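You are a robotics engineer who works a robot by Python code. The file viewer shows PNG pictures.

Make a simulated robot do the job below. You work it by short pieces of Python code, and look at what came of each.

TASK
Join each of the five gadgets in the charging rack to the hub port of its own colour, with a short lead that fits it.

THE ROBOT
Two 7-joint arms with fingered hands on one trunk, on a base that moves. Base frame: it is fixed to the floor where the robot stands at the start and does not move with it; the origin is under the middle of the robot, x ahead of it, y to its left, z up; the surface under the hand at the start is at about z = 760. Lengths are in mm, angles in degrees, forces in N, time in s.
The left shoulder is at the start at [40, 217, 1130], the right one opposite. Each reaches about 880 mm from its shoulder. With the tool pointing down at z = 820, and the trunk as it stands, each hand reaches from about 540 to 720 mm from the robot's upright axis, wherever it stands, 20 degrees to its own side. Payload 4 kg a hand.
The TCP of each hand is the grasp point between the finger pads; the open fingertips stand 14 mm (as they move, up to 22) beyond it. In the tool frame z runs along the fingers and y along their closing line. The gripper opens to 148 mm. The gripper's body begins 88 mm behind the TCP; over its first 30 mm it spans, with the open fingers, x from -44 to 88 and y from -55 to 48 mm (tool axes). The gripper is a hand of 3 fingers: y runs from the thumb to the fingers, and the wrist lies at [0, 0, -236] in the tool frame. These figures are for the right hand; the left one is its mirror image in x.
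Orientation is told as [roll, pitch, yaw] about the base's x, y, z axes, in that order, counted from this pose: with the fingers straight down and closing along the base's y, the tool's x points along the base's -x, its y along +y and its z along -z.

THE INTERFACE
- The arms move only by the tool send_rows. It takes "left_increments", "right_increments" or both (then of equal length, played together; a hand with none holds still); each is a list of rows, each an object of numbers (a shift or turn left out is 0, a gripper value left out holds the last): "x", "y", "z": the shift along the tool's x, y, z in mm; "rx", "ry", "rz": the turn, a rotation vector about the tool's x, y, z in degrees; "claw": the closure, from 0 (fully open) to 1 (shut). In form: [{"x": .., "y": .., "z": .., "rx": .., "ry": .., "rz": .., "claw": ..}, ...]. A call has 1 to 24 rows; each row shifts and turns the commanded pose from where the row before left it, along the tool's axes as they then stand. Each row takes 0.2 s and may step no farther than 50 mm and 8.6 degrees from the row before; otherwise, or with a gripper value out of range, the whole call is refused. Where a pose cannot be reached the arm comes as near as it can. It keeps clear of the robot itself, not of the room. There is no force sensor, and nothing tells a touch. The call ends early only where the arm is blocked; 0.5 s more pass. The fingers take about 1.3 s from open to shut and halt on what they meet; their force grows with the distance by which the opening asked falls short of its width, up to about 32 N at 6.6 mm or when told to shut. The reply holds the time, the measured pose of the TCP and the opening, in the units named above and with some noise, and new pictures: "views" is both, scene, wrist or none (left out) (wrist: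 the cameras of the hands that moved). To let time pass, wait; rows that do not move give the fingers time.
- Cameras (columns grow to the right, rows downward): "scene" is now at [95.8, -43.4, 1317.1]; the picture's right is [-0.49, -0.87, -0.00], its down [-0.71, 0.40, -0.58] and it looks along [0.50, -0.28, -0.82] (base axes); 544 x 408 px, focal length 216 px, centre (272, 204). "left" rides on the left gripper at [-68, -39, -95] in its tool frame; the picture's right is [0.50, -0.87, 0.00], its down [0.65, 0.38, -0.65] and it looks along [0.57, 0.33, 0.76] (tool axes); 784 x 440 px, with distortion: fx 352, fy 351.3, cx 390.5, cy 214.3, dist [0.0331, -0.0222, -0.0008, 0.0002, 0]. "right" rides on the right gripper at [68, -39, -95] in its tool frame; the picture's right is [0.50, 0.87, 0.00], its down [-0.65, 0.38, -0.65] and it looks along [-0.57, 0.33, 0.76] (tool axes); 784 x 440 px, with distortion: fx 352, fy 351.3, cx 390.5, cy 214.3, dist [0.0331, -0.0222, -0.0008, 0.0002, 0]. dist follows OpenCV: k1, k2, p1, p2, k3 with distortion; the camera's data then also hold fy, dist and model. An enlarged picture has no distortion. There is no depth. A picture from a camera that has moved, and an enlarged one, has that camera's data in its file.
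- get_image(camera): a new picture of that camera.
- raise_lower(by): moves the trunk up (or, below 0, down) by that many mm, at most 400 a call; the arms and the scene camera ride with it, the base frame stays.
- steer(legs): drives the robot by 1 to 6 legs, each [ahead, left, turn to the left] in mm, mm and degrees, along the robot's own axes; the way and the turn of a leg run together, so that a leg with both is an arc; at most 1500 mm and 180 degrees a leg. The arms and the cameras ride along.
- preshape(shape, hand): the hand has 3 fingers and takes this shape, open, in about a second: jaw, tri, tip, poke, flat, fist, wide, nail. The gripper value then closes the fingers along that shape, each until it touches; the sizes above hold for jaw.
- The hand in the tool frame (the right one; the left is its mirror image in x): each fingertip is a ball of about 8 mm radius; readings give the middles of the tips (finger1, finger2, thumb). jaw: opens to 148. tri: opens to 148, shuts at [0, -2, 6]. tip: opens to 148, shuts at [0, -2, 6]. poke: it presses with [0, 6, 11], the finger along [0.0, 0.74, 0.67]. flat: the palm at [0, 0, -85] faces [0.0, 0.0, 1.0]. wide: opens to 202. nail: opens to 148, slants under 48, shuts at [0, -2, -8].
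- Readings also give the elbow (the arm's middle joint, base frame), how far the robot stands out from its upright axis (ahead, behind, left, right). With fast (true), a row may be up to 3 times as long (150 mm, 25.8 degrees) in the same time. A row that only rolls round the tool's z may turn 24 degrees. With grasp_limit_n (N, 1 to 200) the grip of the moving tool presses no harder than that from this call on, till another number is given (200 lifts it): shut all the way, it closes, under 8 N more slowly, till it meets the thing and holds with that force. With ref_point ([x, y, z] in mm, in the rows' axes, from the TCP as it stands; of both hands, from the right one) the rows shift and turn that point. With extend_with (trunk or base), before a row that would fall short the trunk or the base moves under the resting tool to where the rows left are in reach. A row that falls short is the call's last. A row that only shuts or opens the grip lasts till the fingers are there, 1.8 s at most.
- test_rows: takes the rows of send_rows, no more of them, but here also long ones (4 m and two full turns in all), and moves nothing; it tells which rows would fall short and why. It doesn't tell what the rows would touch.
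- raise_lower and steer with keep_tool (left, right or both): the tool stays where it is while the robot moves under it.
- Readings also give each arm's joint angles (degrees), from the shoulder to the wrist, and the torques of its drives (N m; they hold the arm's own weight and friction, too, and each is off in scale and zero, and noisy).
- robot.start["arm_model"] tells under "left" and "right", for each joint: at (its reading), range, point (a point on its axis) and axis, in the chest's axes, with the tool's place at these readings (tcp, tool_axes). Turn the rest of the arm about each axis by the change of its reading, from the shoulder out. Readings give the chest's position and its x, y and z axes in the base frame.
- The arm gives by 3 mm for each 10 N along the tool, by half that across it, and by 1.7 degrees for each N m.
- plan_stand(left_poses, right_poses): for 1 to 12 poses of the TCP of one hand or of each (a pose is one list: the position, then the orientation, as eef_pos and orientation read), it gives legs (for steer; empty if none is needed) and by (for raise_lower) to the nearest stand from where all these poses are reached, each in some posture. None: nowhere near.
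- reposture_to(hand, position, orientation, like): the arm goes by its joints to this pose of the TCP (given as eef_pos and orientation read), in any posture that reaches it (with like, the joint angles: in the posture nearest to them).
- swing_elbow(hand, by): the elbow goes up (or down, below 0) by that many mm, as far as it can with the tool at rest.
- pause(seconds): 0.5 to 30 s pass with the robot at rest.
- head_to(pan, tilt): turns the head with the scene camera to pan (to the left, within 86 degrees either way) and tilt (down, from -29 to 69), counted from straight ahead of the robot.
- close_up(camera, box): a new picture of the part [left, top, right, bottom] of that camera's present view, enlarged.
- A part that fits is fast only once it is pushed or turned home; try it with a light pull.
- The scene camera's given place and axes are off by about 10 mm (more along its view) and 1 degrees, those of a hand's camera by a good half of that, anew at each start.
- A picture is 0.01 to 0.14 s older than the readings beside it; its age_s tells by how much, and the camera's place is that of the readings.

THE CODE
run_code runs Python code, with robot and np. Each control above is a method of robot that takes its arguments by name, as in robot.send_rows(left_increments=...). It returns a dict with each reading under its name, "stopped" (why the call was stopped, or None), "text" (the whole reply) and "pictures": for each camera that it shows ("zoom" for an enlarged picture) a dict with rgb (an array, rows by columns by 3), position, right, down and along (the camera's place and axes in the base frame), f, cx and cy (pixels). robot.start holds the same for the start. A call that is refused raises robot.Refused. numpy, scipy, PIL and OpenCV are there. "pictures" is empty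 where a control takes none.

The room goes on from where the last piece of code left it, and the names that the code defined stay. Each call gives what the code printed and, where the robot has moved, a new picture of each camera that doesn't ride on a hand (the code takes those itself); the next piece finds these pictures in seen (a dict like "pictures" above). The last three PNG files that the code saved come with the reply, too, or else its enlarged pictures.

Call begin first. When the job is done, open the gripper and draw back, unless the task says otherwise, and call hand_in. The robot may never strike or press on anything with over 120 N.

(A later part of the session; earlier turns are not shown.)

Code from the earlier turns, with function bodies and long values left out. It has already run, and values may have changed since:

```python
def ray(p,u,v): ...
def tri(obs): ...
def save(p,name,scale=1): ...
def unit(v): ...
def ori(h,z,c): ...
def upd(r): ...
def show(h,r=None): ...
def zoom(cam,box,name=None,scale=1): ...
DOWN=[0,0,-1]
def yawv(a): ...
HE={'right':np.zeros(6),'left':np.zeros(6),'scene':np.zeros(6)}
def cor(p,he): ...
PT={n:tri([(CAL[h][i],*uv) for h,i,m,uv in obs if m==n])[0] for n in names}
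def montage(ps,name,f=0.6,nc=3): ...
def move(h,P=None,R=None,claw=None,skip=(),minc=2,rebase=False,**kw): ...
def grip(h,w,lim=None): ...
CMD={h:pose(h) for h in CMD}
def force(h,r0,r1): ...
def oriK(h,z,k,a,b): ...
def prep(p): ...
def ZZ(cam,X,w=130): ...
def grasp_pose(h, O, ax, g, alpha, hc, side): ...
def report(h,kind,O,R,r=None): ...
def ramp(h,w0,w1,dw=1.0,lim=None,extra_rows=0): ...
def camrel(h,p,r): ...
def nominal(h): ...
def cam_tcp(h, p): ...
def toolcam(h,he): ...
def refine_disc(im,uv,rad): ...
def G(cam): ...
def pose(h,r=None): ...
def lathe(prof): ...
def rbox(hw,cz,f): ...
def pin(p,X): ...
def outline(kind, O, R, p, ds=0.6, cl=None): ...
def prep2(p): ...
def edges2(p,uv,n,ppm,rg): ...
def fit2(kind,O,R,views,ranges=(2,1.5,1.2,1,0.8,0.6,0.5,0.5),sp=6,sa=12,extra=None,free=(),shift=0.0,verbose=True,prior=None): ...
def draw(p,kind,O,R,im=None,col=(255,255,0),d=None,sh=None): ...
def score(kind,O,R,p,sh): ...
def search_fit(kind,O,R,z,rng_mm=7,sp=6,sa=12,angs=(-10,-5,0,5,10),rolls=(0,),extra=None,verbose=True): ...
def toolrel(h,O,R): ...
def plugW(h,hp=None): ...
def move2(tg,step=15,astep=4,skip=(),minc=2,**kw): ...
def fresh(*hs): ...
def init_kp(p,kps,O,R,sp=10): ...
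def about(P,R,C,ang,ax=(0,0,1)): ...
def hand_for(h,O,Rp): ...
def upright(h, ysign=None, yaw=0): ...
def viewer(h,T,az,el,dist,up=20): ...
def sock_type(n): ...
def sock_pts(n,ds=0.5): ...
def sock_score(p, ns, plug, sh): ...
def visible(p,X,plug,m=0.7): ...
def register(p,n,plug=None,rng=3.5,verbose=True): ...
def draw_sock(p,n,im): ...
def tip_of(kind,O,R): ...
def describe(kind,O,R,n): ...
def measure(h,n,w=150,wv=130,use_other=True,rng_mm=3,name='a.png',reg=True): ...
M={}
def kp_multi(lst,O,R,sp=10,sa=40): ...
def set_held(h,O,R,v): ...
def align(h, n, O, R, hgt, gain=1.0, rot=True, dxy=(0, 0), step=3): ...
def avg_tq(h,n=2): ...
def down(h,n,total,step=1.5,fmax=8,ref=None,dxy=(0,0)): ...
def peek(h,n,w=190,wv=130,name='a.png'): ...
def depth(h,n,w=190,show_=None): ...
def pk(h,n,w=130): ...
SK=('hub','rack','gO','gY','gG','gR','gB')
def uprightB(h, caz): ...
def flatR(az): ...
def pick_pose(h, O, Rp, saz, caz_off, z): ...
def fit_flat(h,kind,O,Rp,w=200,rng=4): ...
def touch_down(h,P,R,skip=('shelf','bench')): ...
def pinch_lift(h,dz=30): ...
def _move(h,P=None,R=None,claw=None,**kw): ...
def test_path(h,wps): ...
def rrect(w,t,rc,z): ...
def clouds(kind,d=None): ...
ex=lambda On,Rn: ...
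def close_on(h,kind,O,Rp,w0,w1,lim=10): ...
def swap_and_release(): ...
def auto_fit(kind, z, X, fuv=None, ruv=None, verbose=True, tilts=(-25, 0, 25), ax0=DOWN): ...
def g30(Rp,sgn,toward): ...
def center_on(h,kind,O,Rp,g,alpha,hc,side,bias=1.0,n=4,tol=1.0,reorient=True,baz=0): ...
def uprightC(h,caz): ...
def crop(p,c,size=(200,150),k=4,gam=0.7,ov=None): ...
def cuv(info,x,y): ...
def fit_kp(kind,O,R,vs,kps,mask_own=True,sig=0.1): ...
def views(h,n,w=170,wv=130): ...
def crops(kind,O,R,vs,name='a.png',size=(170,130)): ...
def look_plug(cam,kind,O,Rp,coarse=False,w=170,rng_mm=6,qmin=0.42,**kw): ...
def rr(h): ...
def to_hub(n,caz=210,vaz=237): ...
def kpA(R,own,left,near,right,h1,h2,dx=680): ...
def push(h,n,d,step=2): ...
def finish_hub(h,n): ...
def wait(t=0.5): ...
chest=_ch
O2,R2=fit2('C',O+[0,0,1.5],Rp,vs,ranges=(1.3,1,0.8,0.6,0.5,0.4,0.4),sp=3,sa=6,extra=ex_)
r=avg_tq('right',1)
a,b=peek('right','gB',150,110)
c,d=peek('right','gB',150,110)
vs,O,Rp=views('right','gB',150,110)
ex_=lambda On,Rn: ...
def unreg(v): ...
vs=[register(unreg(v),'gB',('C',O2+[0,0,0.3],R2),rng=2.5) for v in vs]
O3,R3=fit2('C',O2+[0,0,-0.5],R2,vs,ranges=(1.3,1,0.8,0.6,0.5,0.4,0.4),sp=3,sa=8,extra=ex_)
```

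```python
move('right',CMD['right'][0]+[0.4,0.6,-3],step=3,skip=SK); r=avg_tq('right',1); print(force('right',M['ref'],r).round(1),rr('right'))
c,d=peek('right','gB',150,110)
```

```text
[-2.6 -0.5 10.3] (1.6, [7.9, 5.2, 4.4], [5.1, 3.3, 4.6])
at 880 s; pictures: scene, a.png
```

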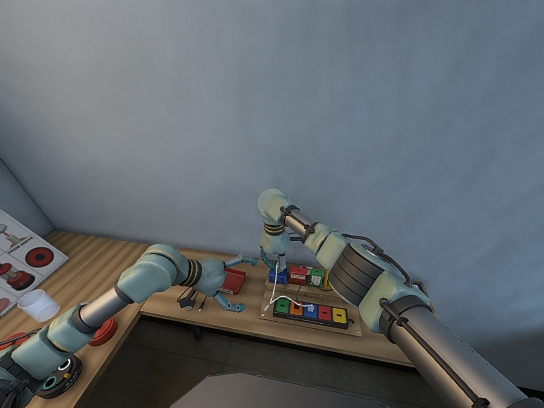

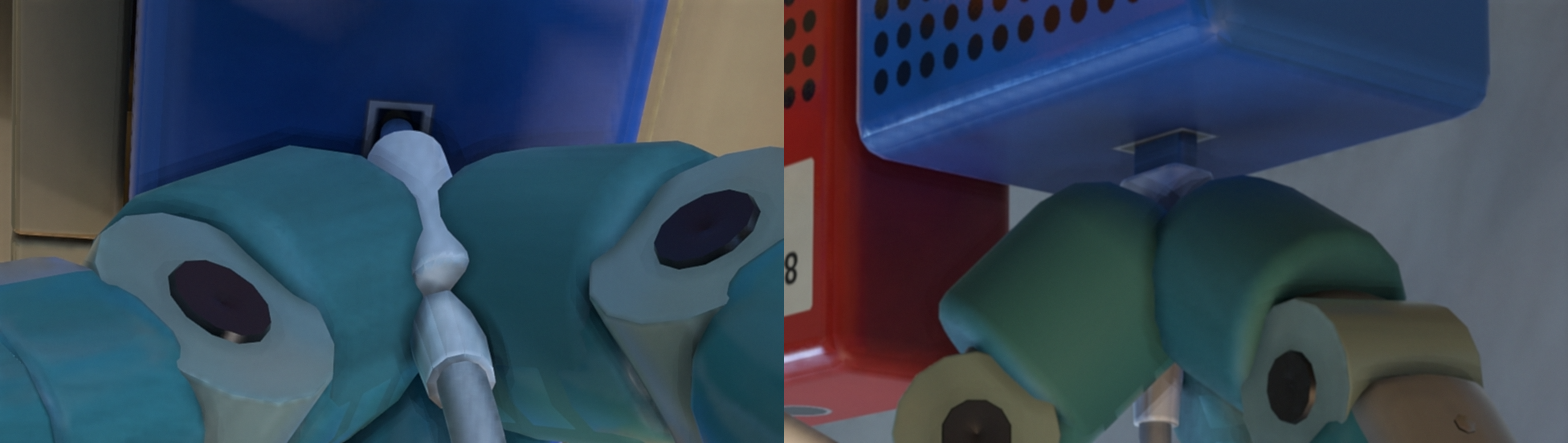

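```python
move('right',CMD['right'][0]+[0.2,0.3,-3.5],step=3.5,skip=SK); r=avg_tq('right',1); print(force('right',M['ref'],r).round(1),rr('right'))
c,d=peek('right','gB',150,110)
```

```text
[-2.1  0.4  9.2] (1.7, [7.9, 3.5, 4.3], [5.0, 3.4, 4.0])
at 881 s; pictures: scene, a.png
```

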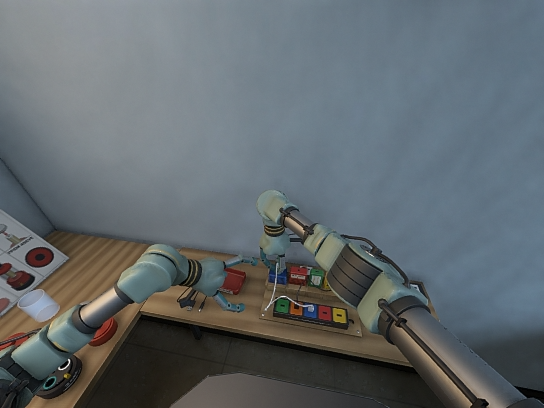

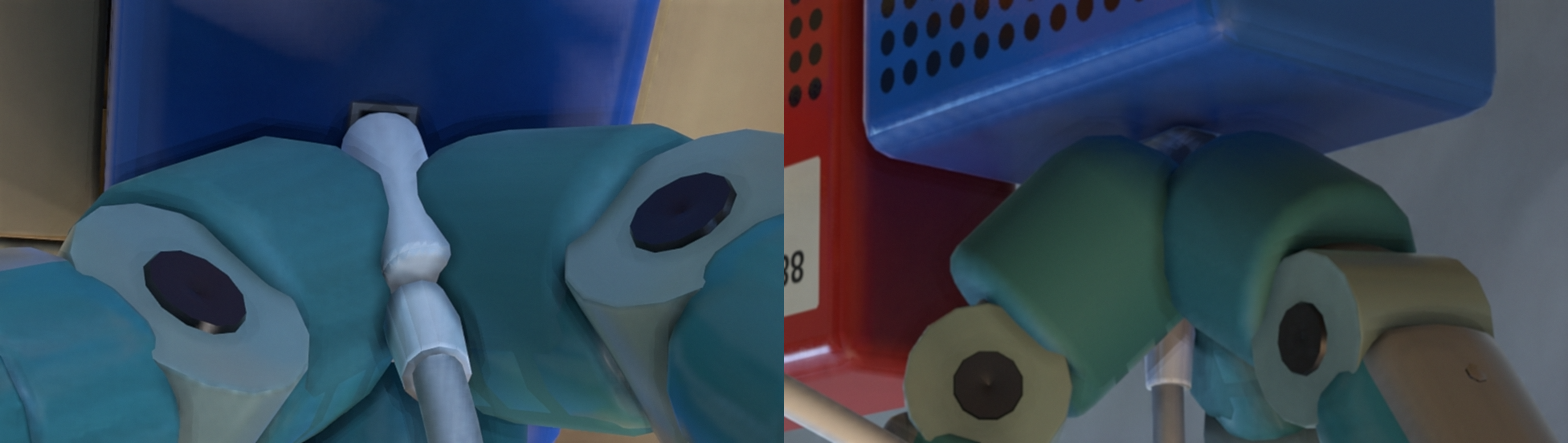

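```python
F=push('right','gB',1)
move('right',CMD['right'][0]+[0,0,F[2]/3.0],step=2,skip=SK); print(force('right',M['ref'],avg_tq('right',1)).round(1))
ramp('right',3,26,2); wait(0.5); a,b=peek('right','gB',150,110)
move('right',CMD['right'][0]+[0,0,25],step=6,skip=SK); ramp('right',26,44,3); wait(0.4)
c,d=peek('right','gB',220,160); montage([a,b,c,d],'a.png',1,2)
```

```text
push 1 F [-2.4  0.2 10.7] (1.1, [7.9, 5.6, 4.4], [5.0, 2.7, 5.3])
[-1.2  0.7  3.8]
at 891 s; pictures: scene, a.png
```

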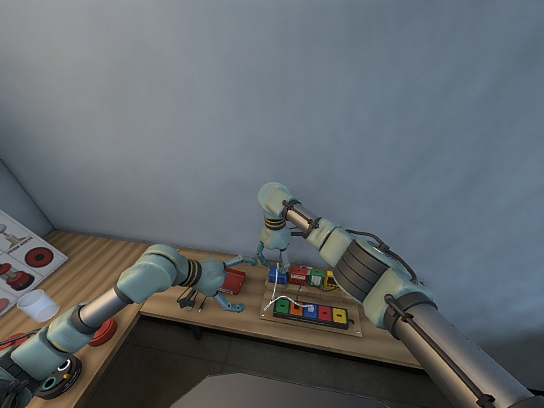

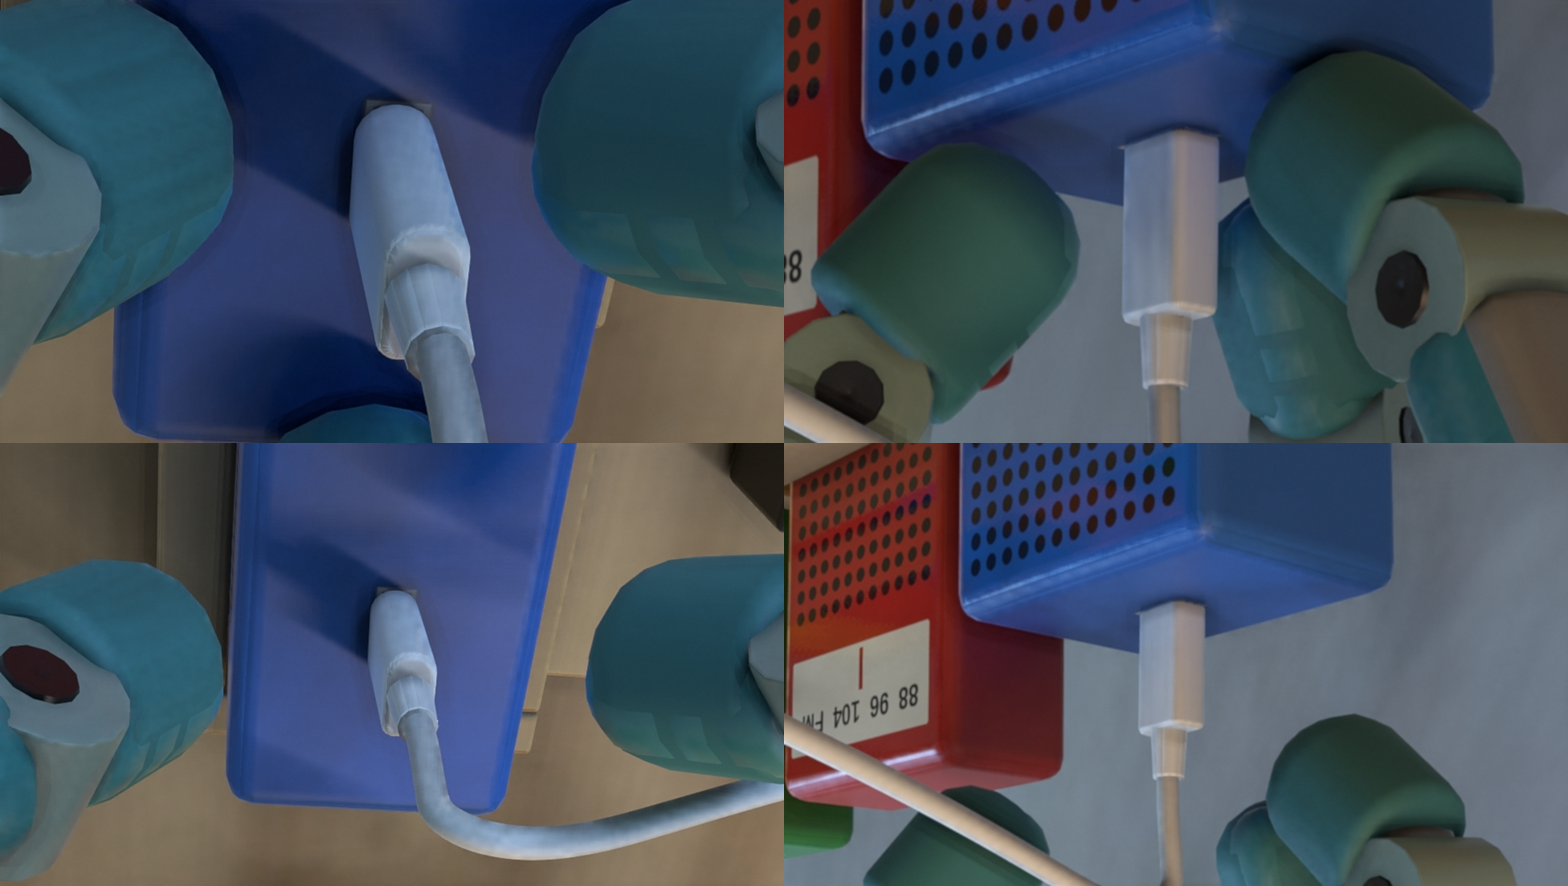

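```python
move('right',CMD['right'][0]+[-5,0,75],step=10,skip=SK); a=G('right')
r=move('right',[470,-40,1040],ori('right',[0.0,0.15,-0.99],yawv(250)),claw=0.3,step=20,astep=5); show('right')
b=G('left'); c=G('right'); d=zoom('scene',[200,230,440,406]); montage([a,b,c,d],'a.png',1,2)
```

```text
right P [ 469.   -40.3 1037. ] z [ 0.01  0.15 -0.99] c [-0.35 -0.93 -0.14] w 100.7 q [  82   23  -69  104  132 -125   -6] stop None
at 896 s; pictures: scene, a.png
```

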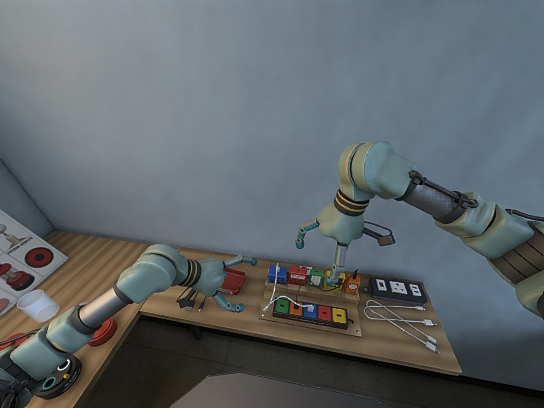

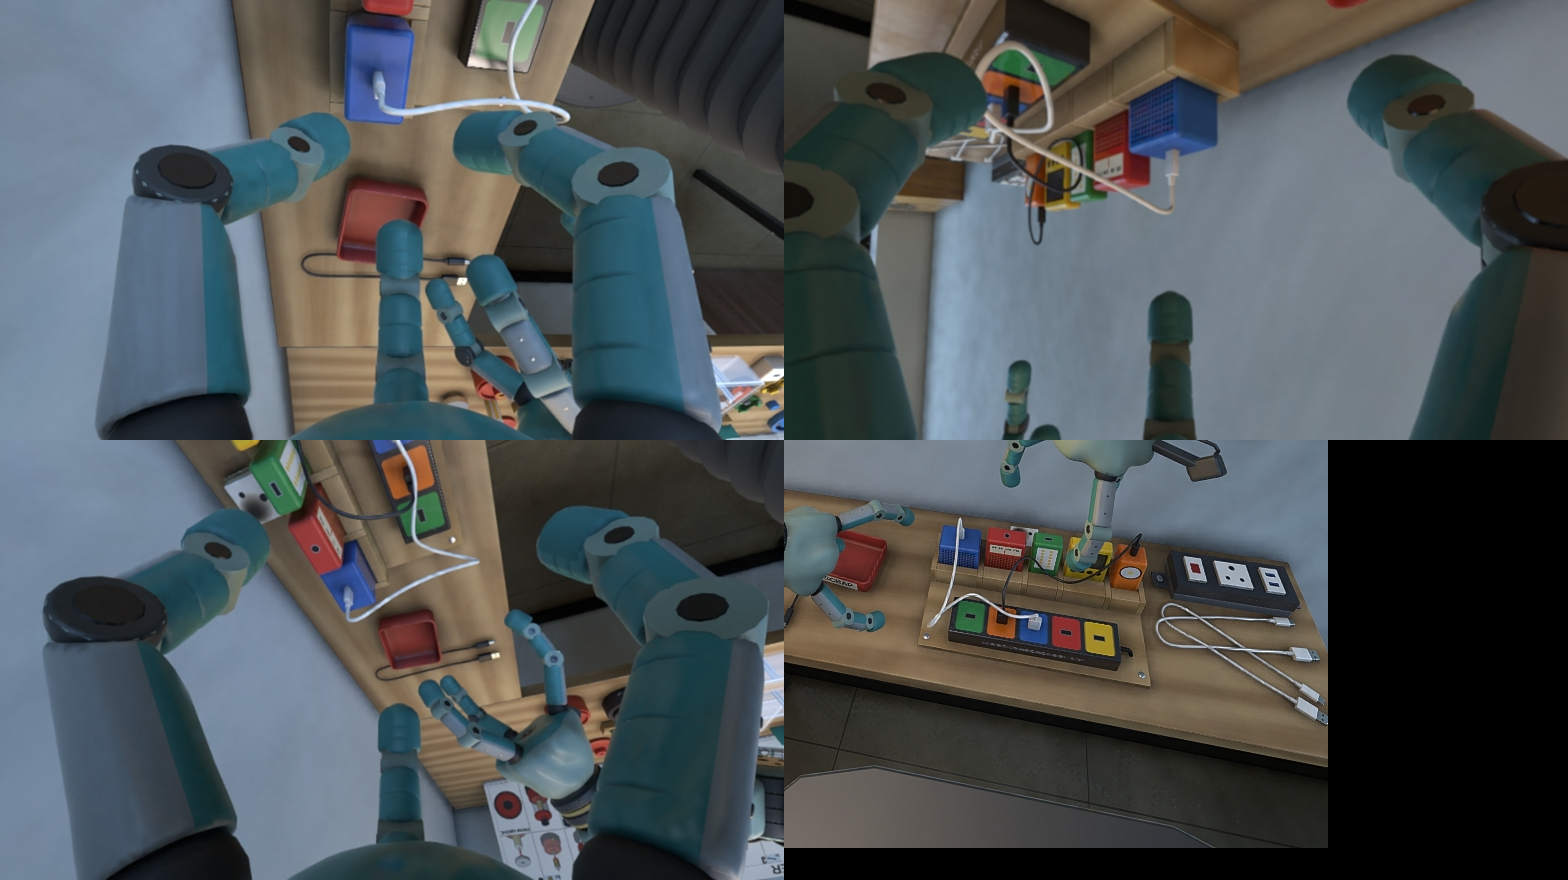

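```python
r=upd(robot.raise_lower(by=86)); print(r['stopped'],chest()[0]); fresh(); show('left'); show('right')
O=np.array([429.9,336.4,765.6]); Rp=flatR(180)
P,R=pick_pose('left',O,Rp,90,60,790); print(P,test_path('left',[(P+[0,-20,150],R),(P,R)]))
r=move('left',P+[0,-20,150],R,step=20,astep=5); show('left')
upd(robot.preshape(shape='nail',hand='left')); r=grip('left',36,5)
r=move('left',P+[0,0,20],R,step=15); wait(0.5); show('left')
z,O,Rp=fit_flat('left','A',O,Rp); montage([G('left'),draw(z,'A',O,Rp)],'a.png',1,2)
```

```text
None [   2.88    4.04 1307.9 ]
left P [464.1 179.8 979.3] z [ 0.46 -0.52 -0.72] c [-0.48  0.54 -0.69] w 117.0 q [ 19  47 -28 125  78 -78 -40] stop None
right P [ 467.6  -39.7 1124.9] z [ 0.    0.15 -0.99] c [-0.35 -0.93 -0.14] w 100.7 q [  81   23  -68  104  132 -126   -6] stop None
[440.4 332.9 790. ] every row is in reach
left P [438.4 312.6 941. ] z [ 0.01 -0.   -1.  ] c [-0.87  0.5  -0.01] w 117.0 q [  46   53  -54  110  106 -119   -2] stop None
left P [438.8 332.2 810.3] z [ 0.01 -0.   -1.  ] c [-0.87  0.5  -0.01] w 36.0 q [  30   46  -47   94   85 -103  -24] stop None
fit [(130, 195)] O [428.22 336.38 765.28] axis [-1.    0.01  0.  ] x [-0.01 -1.    0.  ]
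at 907 s; pictures: scene, a.png
```

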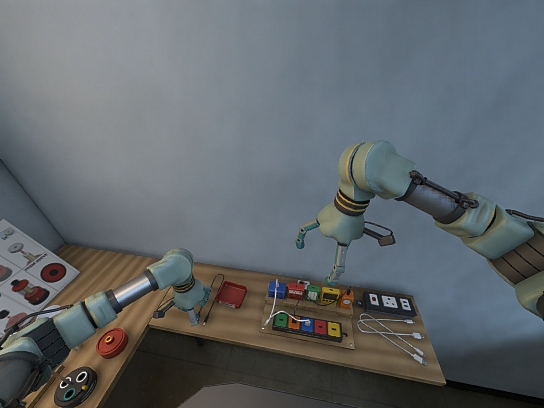

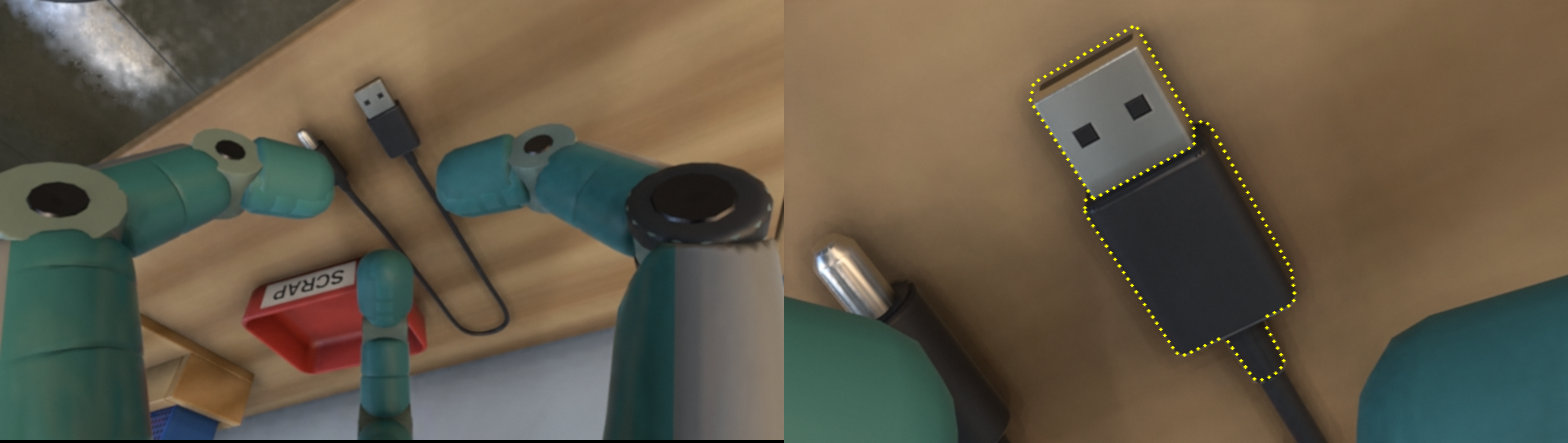

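```python
P,R=pick_pose('left',O,Rp,90,60,790); move('left',P,R,step=8); touch_down('left',P,R)
ims=pinch_lift('left'); montage(ims,'a.png',1,2)
```

```text
contact at 757.0 [-0.8  0.3  4.2] [440.  333.2 760. ]
20.2 [[-13.1, 8.1, -8.3], [14.1, 7.3, -9.1], [-0.1, -18.4, -8.8]]
19.4 [[-13.1, 8.1, -8.3], [14.1, 7.3, -9.1], [-0.1, -18.4, -8.8]]
at 919 s; pictures: scene, a.png
```

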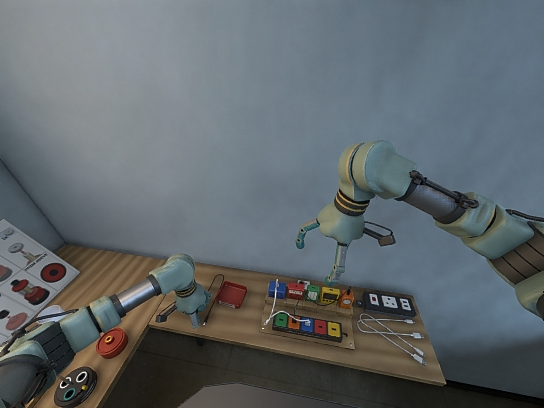

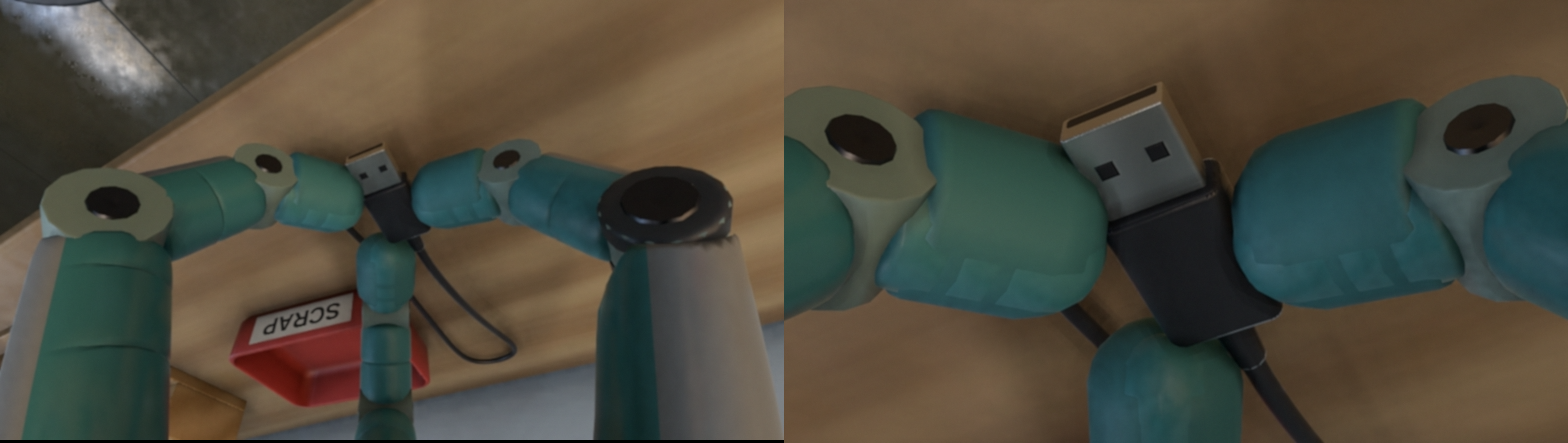

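```python
r=move('left',[470,350,950],step=10); a=G('left')
r=move('left',[460,345,1100],step=10); b=G('left'); show('left')
r=move('left',[445,335,1230],step=10); wait(0.5); c=G('left'); show('left')
montage([a,b,c,G('right')],'a.png',1,2)
```

```text
left P [ 457.4  345.3 1102.9] z [ 0.01 -0.   -1.  ] c [-0.87  0.5  -0.01] w 19.2 q [  73   59  -61  108  136 -134    6] stop None
left P [ 440.4  336.7 1231.8] z [ 0. -0. -1.] c [-0.87  0.5  -0.01] w 18.9 q [ 108   59  -84  105  156 -137   11] stop None
at 932 s; pictures: scene, a.png
```

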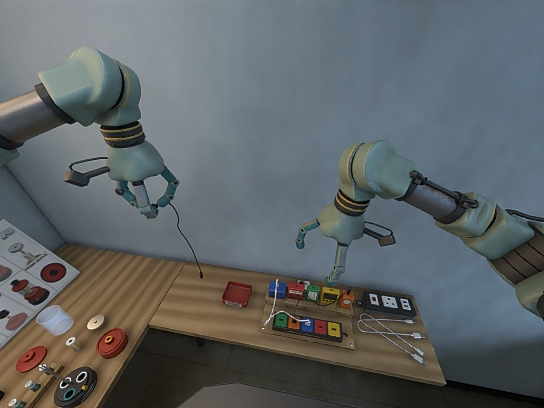

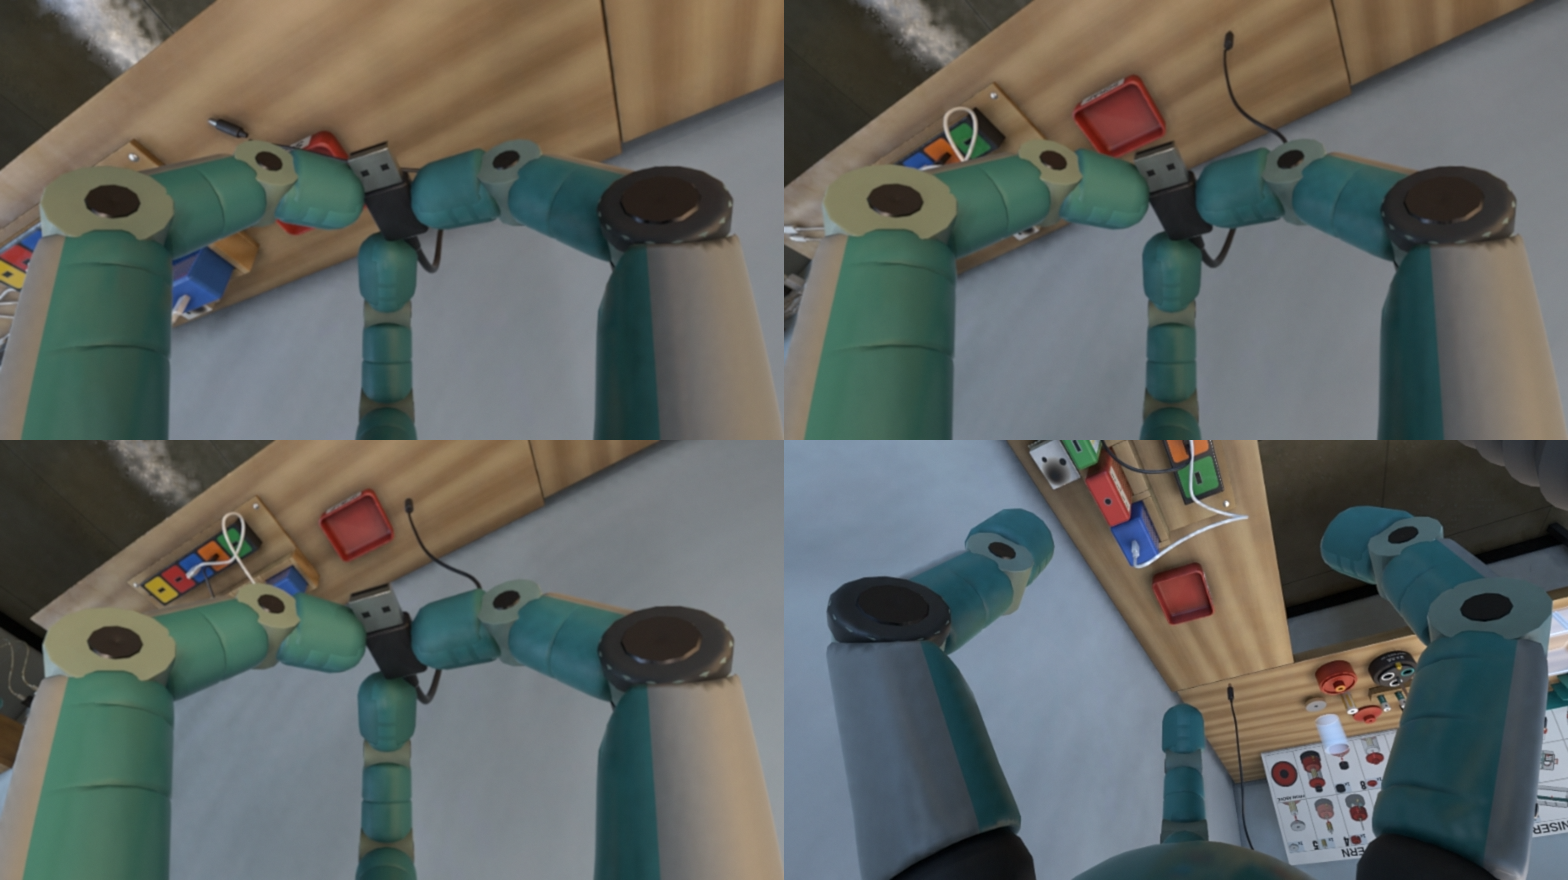

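```python
W1=([440,300,1240],ori('left',[0,-.1,-1],yawv(160))); W2=([440,220,1270],ori('left',[.25,-.45,-.86],yawv(200))); Rh=oriK('left',[0.3,-0.95,0],DOWN,-0.866,0.5)
print(test_path('left',[W1,W2,([440,140,1330],Rh)]))
Pq,Rq=grasp_pose('right',[466,129,960],DOWN,[0,1,0],28,14,-1)
r=move('right',Pq+[0,-110,45],Rq,claw=1-65/148,step=20,astep=5); grip('right',65,200); show('right')
r=move('left',*W1,step=10,astep=3); r=move('left',*W2,step=10,astep=3); r=move('left',[440,140,1330],Rh,step=10,astep=3); wait(2); show('left')
pr=G('right'); ps=G('scene'); montage([G('left'),pr,ps],'a.png',1,2)
```

```text
every row is in reach
right P [ 467.6   17.2 1023. ] z [-0.    0.47 -0.88] c [-0.87 -0.44 -0.23] w 65.2 q [  59   23  -60  104  106 -102   12] stop None
left P [ 435.   142.9 1332.4] z [ 0.3  -0.95  0.  ] c [-0.48 -0.15  0.86] w 18.9 q [ 69  72 -58 126 158 -28  40] stop None
at 948 s; pictures: scene, a.png
```

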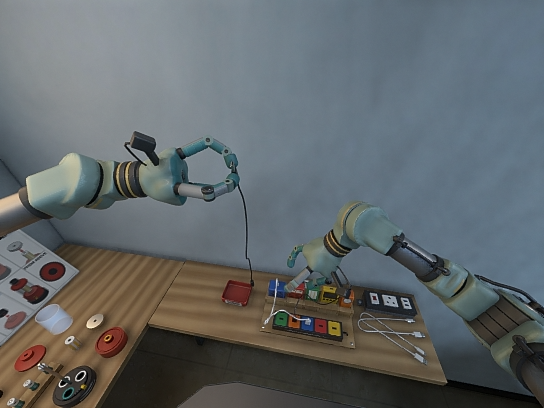

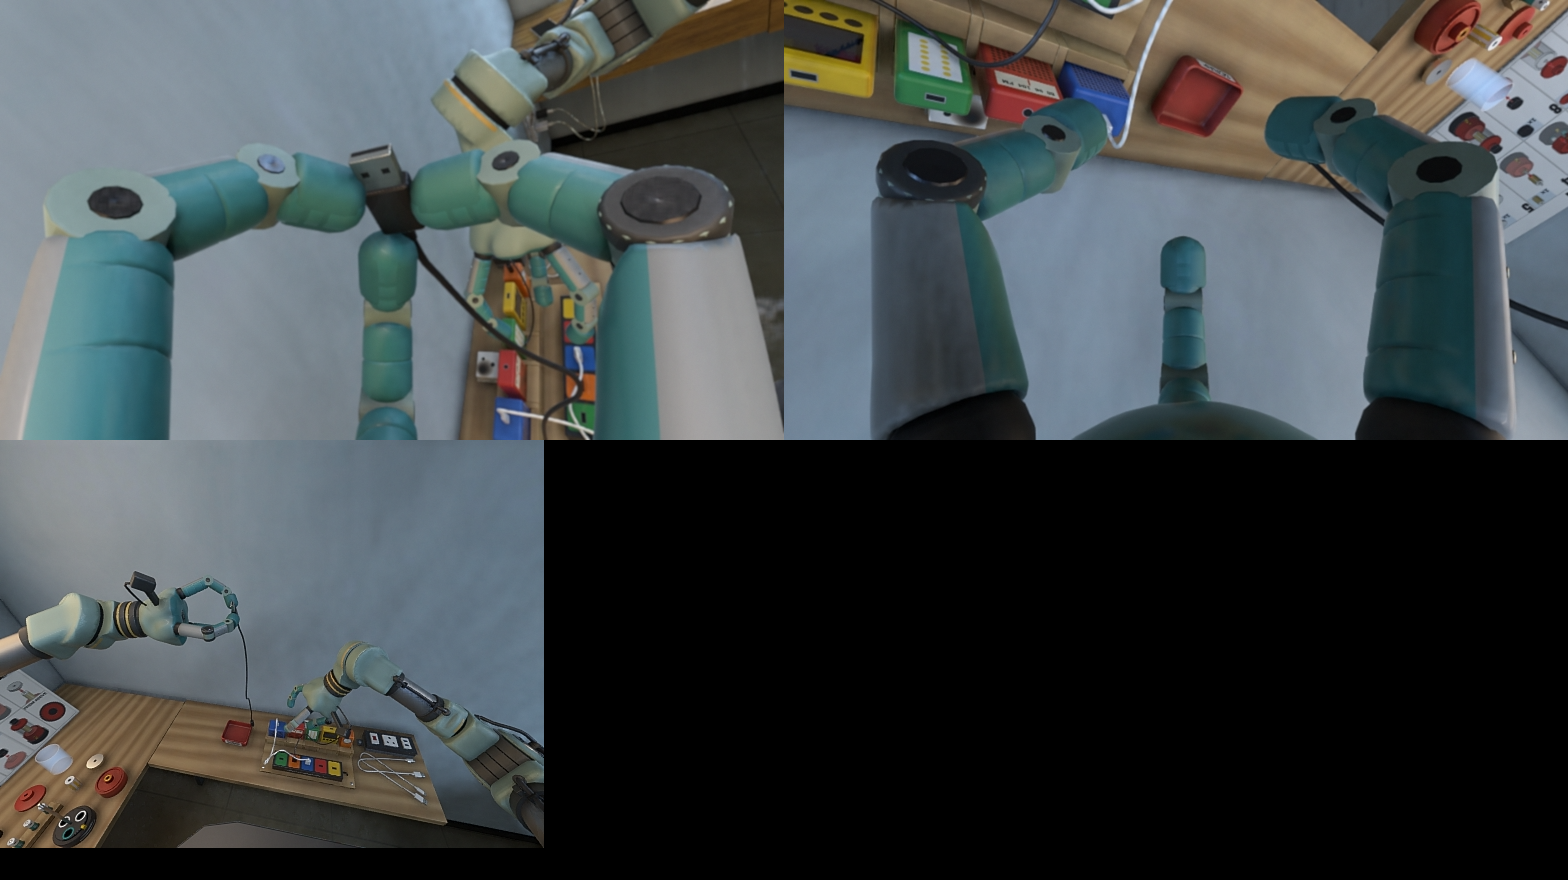

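```python
r=move('right',CMD['right'][0]+[-5,45,-15],step=12); wait(1)
pr=G('right'); zs=zoom('scene',[200,230,320,320]); zr=zoom('right',[330,20,590,166]); montage([pr,zr,zs],'a.png',1,2)
```

```text
at 951 s; pictures: scene, a.png
```

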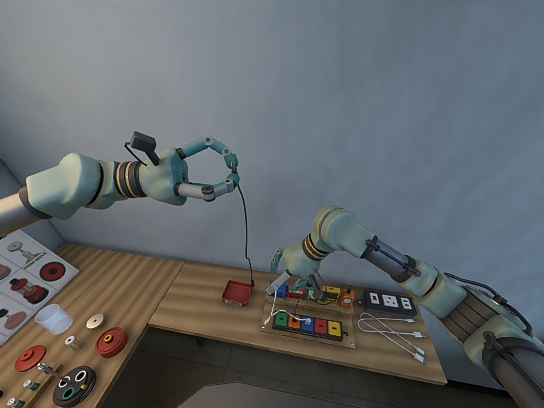

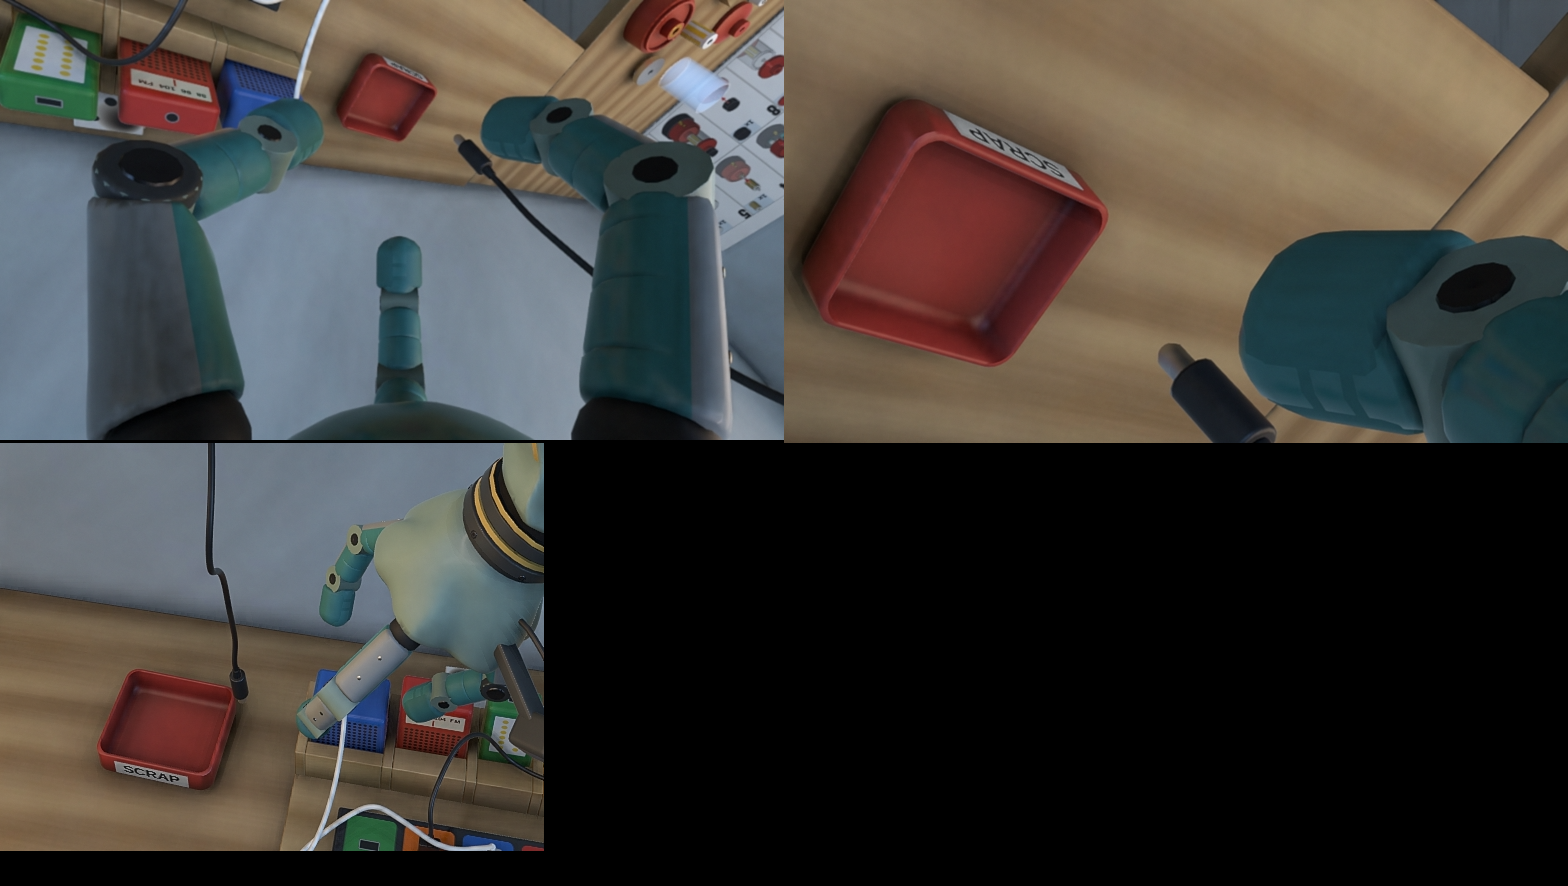

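```python
X=tri([(pr,472,153),(cor(zs,HE['scene']) if 'scene' in HE else zs,239,241)]); print(X)
X=X[0] if isinstance(X,tuple) else X
z=ZZ('right',X,170); O,Rp=auto_fit('B',z,z['position']+unit(ray(pr,472,153)[1])*np.linalg.norm(X-z['position']),tilts=(-10,0,10)); save(draw(z,'B',O,Rp),'a.png')
```

```text
(array([472.54, 140.35, 974.19]), [8.89, 8.89])
109 [465.4 138.6 963.1] [ 0.05 -0.06 -1.  ] x az 164
109 [465.4 138.6 963.2] [ 0.05 -0.06 -1.  ] x az 164
109 [465.4 138.6 963.1] [ 0.05 -0.06 -1.  ] x az 154
fit [(108, 118)] O [465.34 138.54 963.17] axis [ 0.05 -0.06 -1.  ] x [-0.96  0.27 -0.06]
at 951 s; pictures: a.png
```

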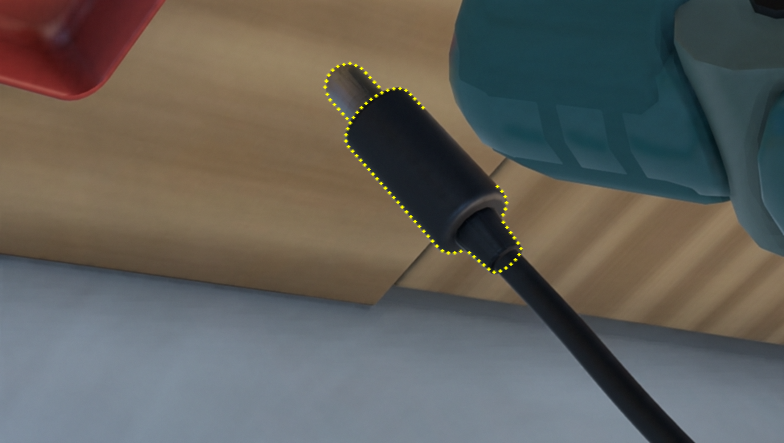

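```python
g=np.array([0,1.,0]); P,R=grasp_pose('right',O,Rp[:,2],g,28,14,-1)
r=move('right',P+[0,-45,8],R,step=10,astep=3); r=move('right',P+[0,-12,2],R,step=6); wait(1)
z,O,Rp=look_plug('right','B',O,Rp)
z,O,Rp=center_on('right','B',O,Rp,g,28,14,-1,bias=0.5)
montage([G('right'),draw(z,'B',O,Rp)],'a.png',1,2)
```

```text
look q 0.93 [464.6 137.3 962.4] [ 0.04 -0.07 -1.  ] x az 172
off [-2.4 10.7 -1.6]
look q 0.89 [462.3 137.1 963.5] [ 0.04 -0.07 -1.  ] x az 172
off [-0.1 -0.1  0.2]
tips in plug frame [[36.6, 13.3, -23.5], [-32.6, 23.5, -22.6], [-4.8, -34.4, 5.0]] mean [ -0.3   0.8 -13.7] | tilt 28.4 o [ 3.6 -6.1 17.8] ax [ 0.24 -0.41  0.88] x [0.8  0.6  0.07]
at 957 s; pictures: scene, a.png
```

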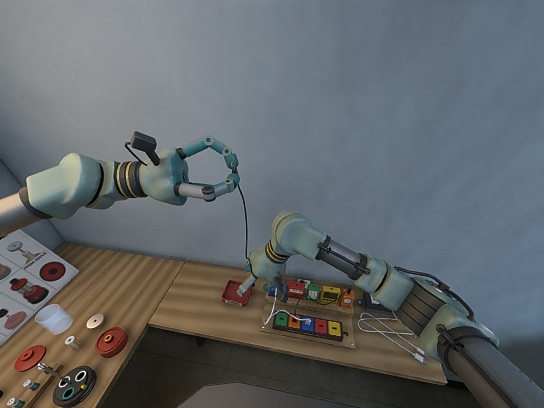

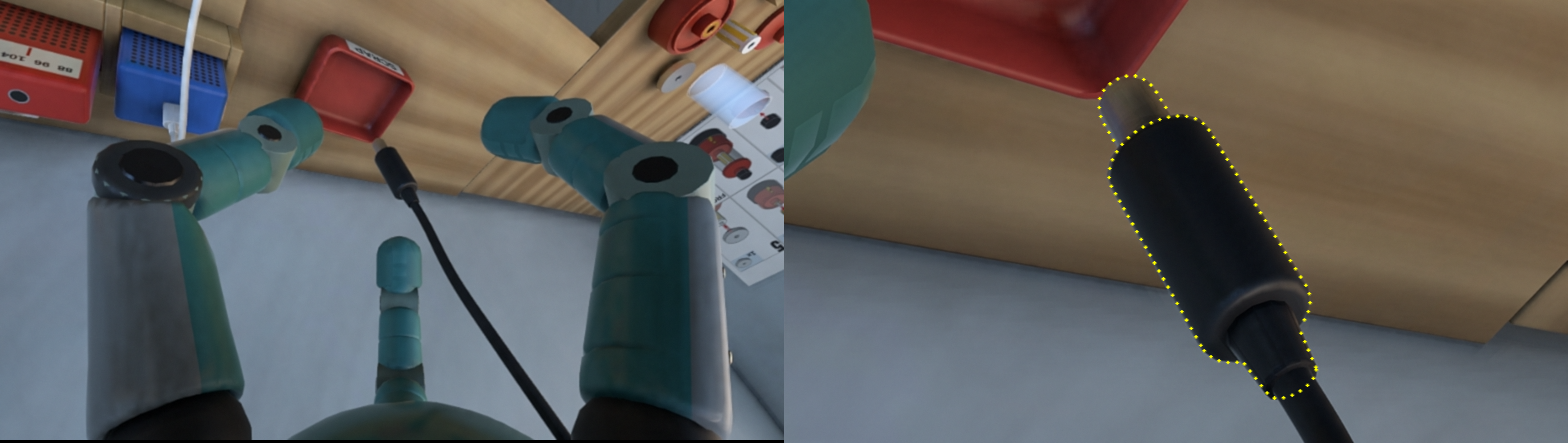

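```python
z,O,Rp=close_on('right','B',O,Rp,65,27,lim=11)
```

```text
5.7 [[10.0, 5.7, 5.8], [-9.3, 5.6, 6.6], [0.6, -10.7, 5.9]]
7.6 [[9.2, 5.2, 5.1], [-10.2, 4.9, 5.2], [0.4, -10.1, 4.9]]
fit [(27, 42)] O [462.96 141.01 964.37] axis [ 0.09  0.21 -0.97] x [-1.    0.02 -0.09]
tips in plug frame [[9.1, 5.3, -15.5], [-10.3, 5.3, -14.3], [0.2, -9.6, -12.1]] mean [ -0.3   0.3 -14. ] | tilt 12.5 o [ 1.1 -3.1 18.7] ax [ 0.06 -0.21  0.98] x [0.86 0.5  0.06]
at 965 s; pictures: scene, a.png
```

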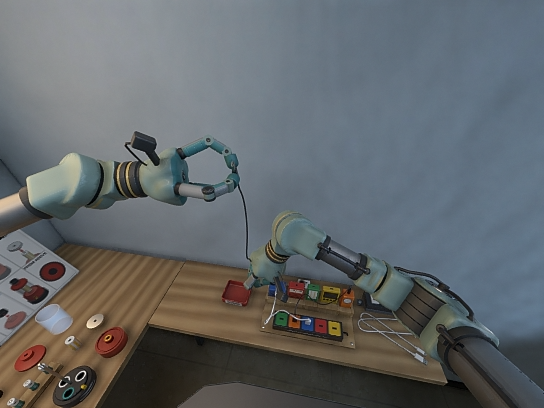

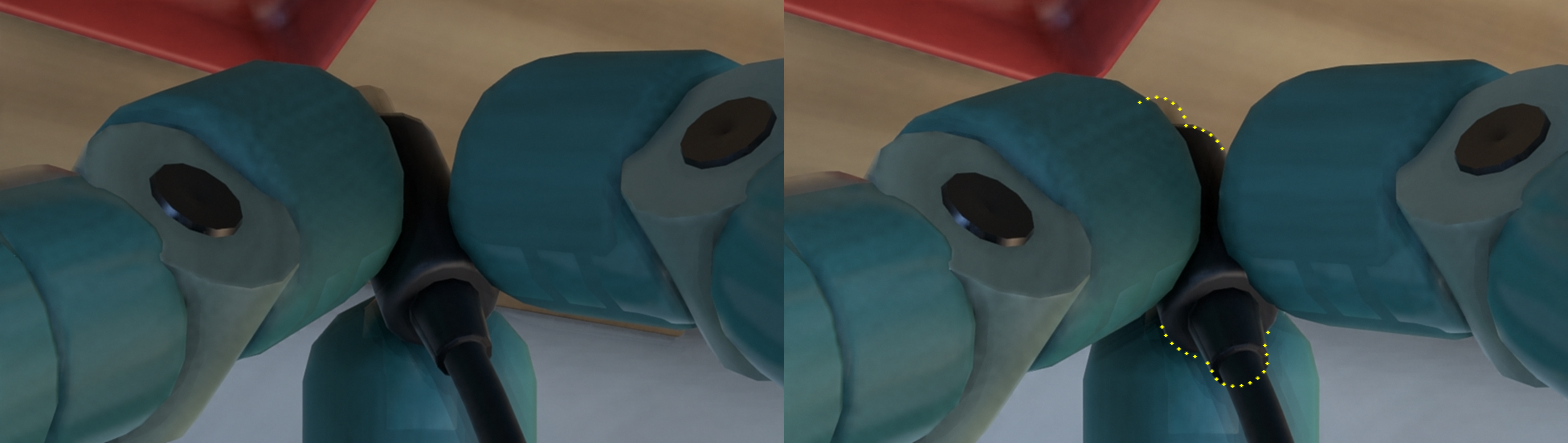

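```python
def swap_and_release(dy=0,dz=0):
    fresh(); d=np.array([0,dy,dz])
    Rr=ori('right',[0,0.2,-0.98],yawv(215))
    Rl=oriK('left',[0.3,-0.8,-0.5],[0,-0.5,-0.8],-0.866,0.5)
    r=move2({'left':(d+[440,290,1200],CMD['left'][1]),'right':(d+[450,70,1110],Rr)},step=12); show('left'); show('right')
    r=move2({'left':(d+[450,230,1050],Rl),'right':(d+[450,70,1210],Rr)},step=10); wait(0.5); show('left'); show('right')
    r=ramp('left',17,60,3); wait(1.5)
    b=G('left')
    upd(robot.preshape(shape='jaw',hand='left')); grip('left',90,200)
    RL=ori('left',[0,-0.5,-0.866],[-0.866,0.433,-0.25])
    r=move('left',d+[440,225,990],RL,rebase=True); wait(0.5); pa=G('left')
    r=move('left',d+[440,205,925]); wait(0.5); pb=G('left'); show('left')
    montage([b,pa,pb,G('right')],'a.png',1,2); return b,pa,pb
b,pa,pb=swap_and_release(30,20)
```

```text
left P [ 440.4  319.2 1218.5] z [ 0.3  -0.95  0.01] c [-0.48 -0.15  0.86] w 19.2 q [ 11  56  10  99 164 -86  51] stop None
right P [ 451.6  100.1 1127.2] z [ 0.    0.2  -0.98] c [-0.82 -0.56 -0.11] w 7.6 q [  85    5  -74   93  125 -116   32] stop None
left P [ 449.3  259.3 1068.6] z [ 0.3  -0.81 -0.5 ] c [ 0.03 -0.52  0.85] w 19.2 q [ 16  62 -14 110 129 -70  78] stop None
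right P [ 451.6  101.8 1229.9] z [ 0.    0.19 -0.98] c [-0.82 -0.56 -0.11] w 7.6 q [  99    4  -73   87  139 -119   32] stop None
left P [441.6 234.1 944.9] z [-0.   -0.5  -0.86] c [-0.87  0.43 -0.25] w 89.8 q [  25   36  -15  104  118 -127  -13] stop None
at 990 s; pictures: scene, a.png
```

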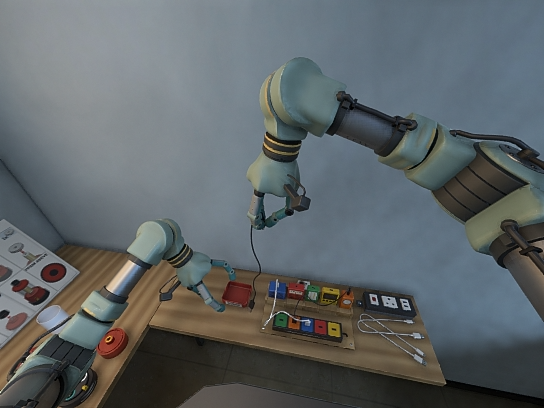

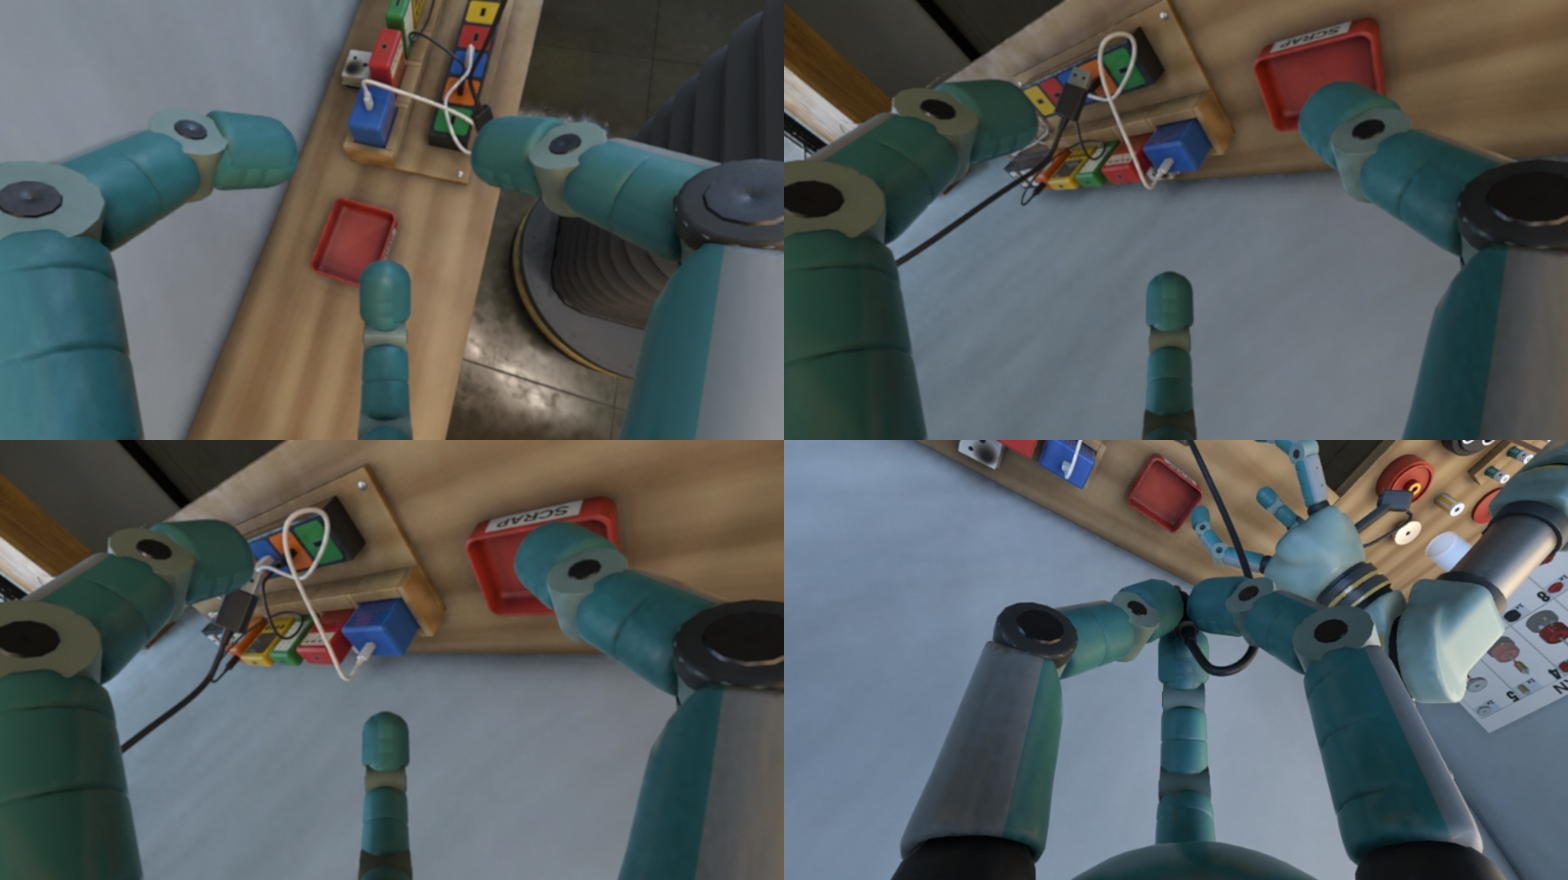

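```python
X,e=tri([(pa,288,100),(pb,237,172)]); print(X,e)
r=move('left',X+[-5,60,30],step=12); wait(1)
z=ZZ('left',X,170); montage([z['full'],z],'a.png',1,2)
```

```text
[424.83 143.01 937.26] [1.23, 1.23]
at 994 s; pictures: scene, a.png
```

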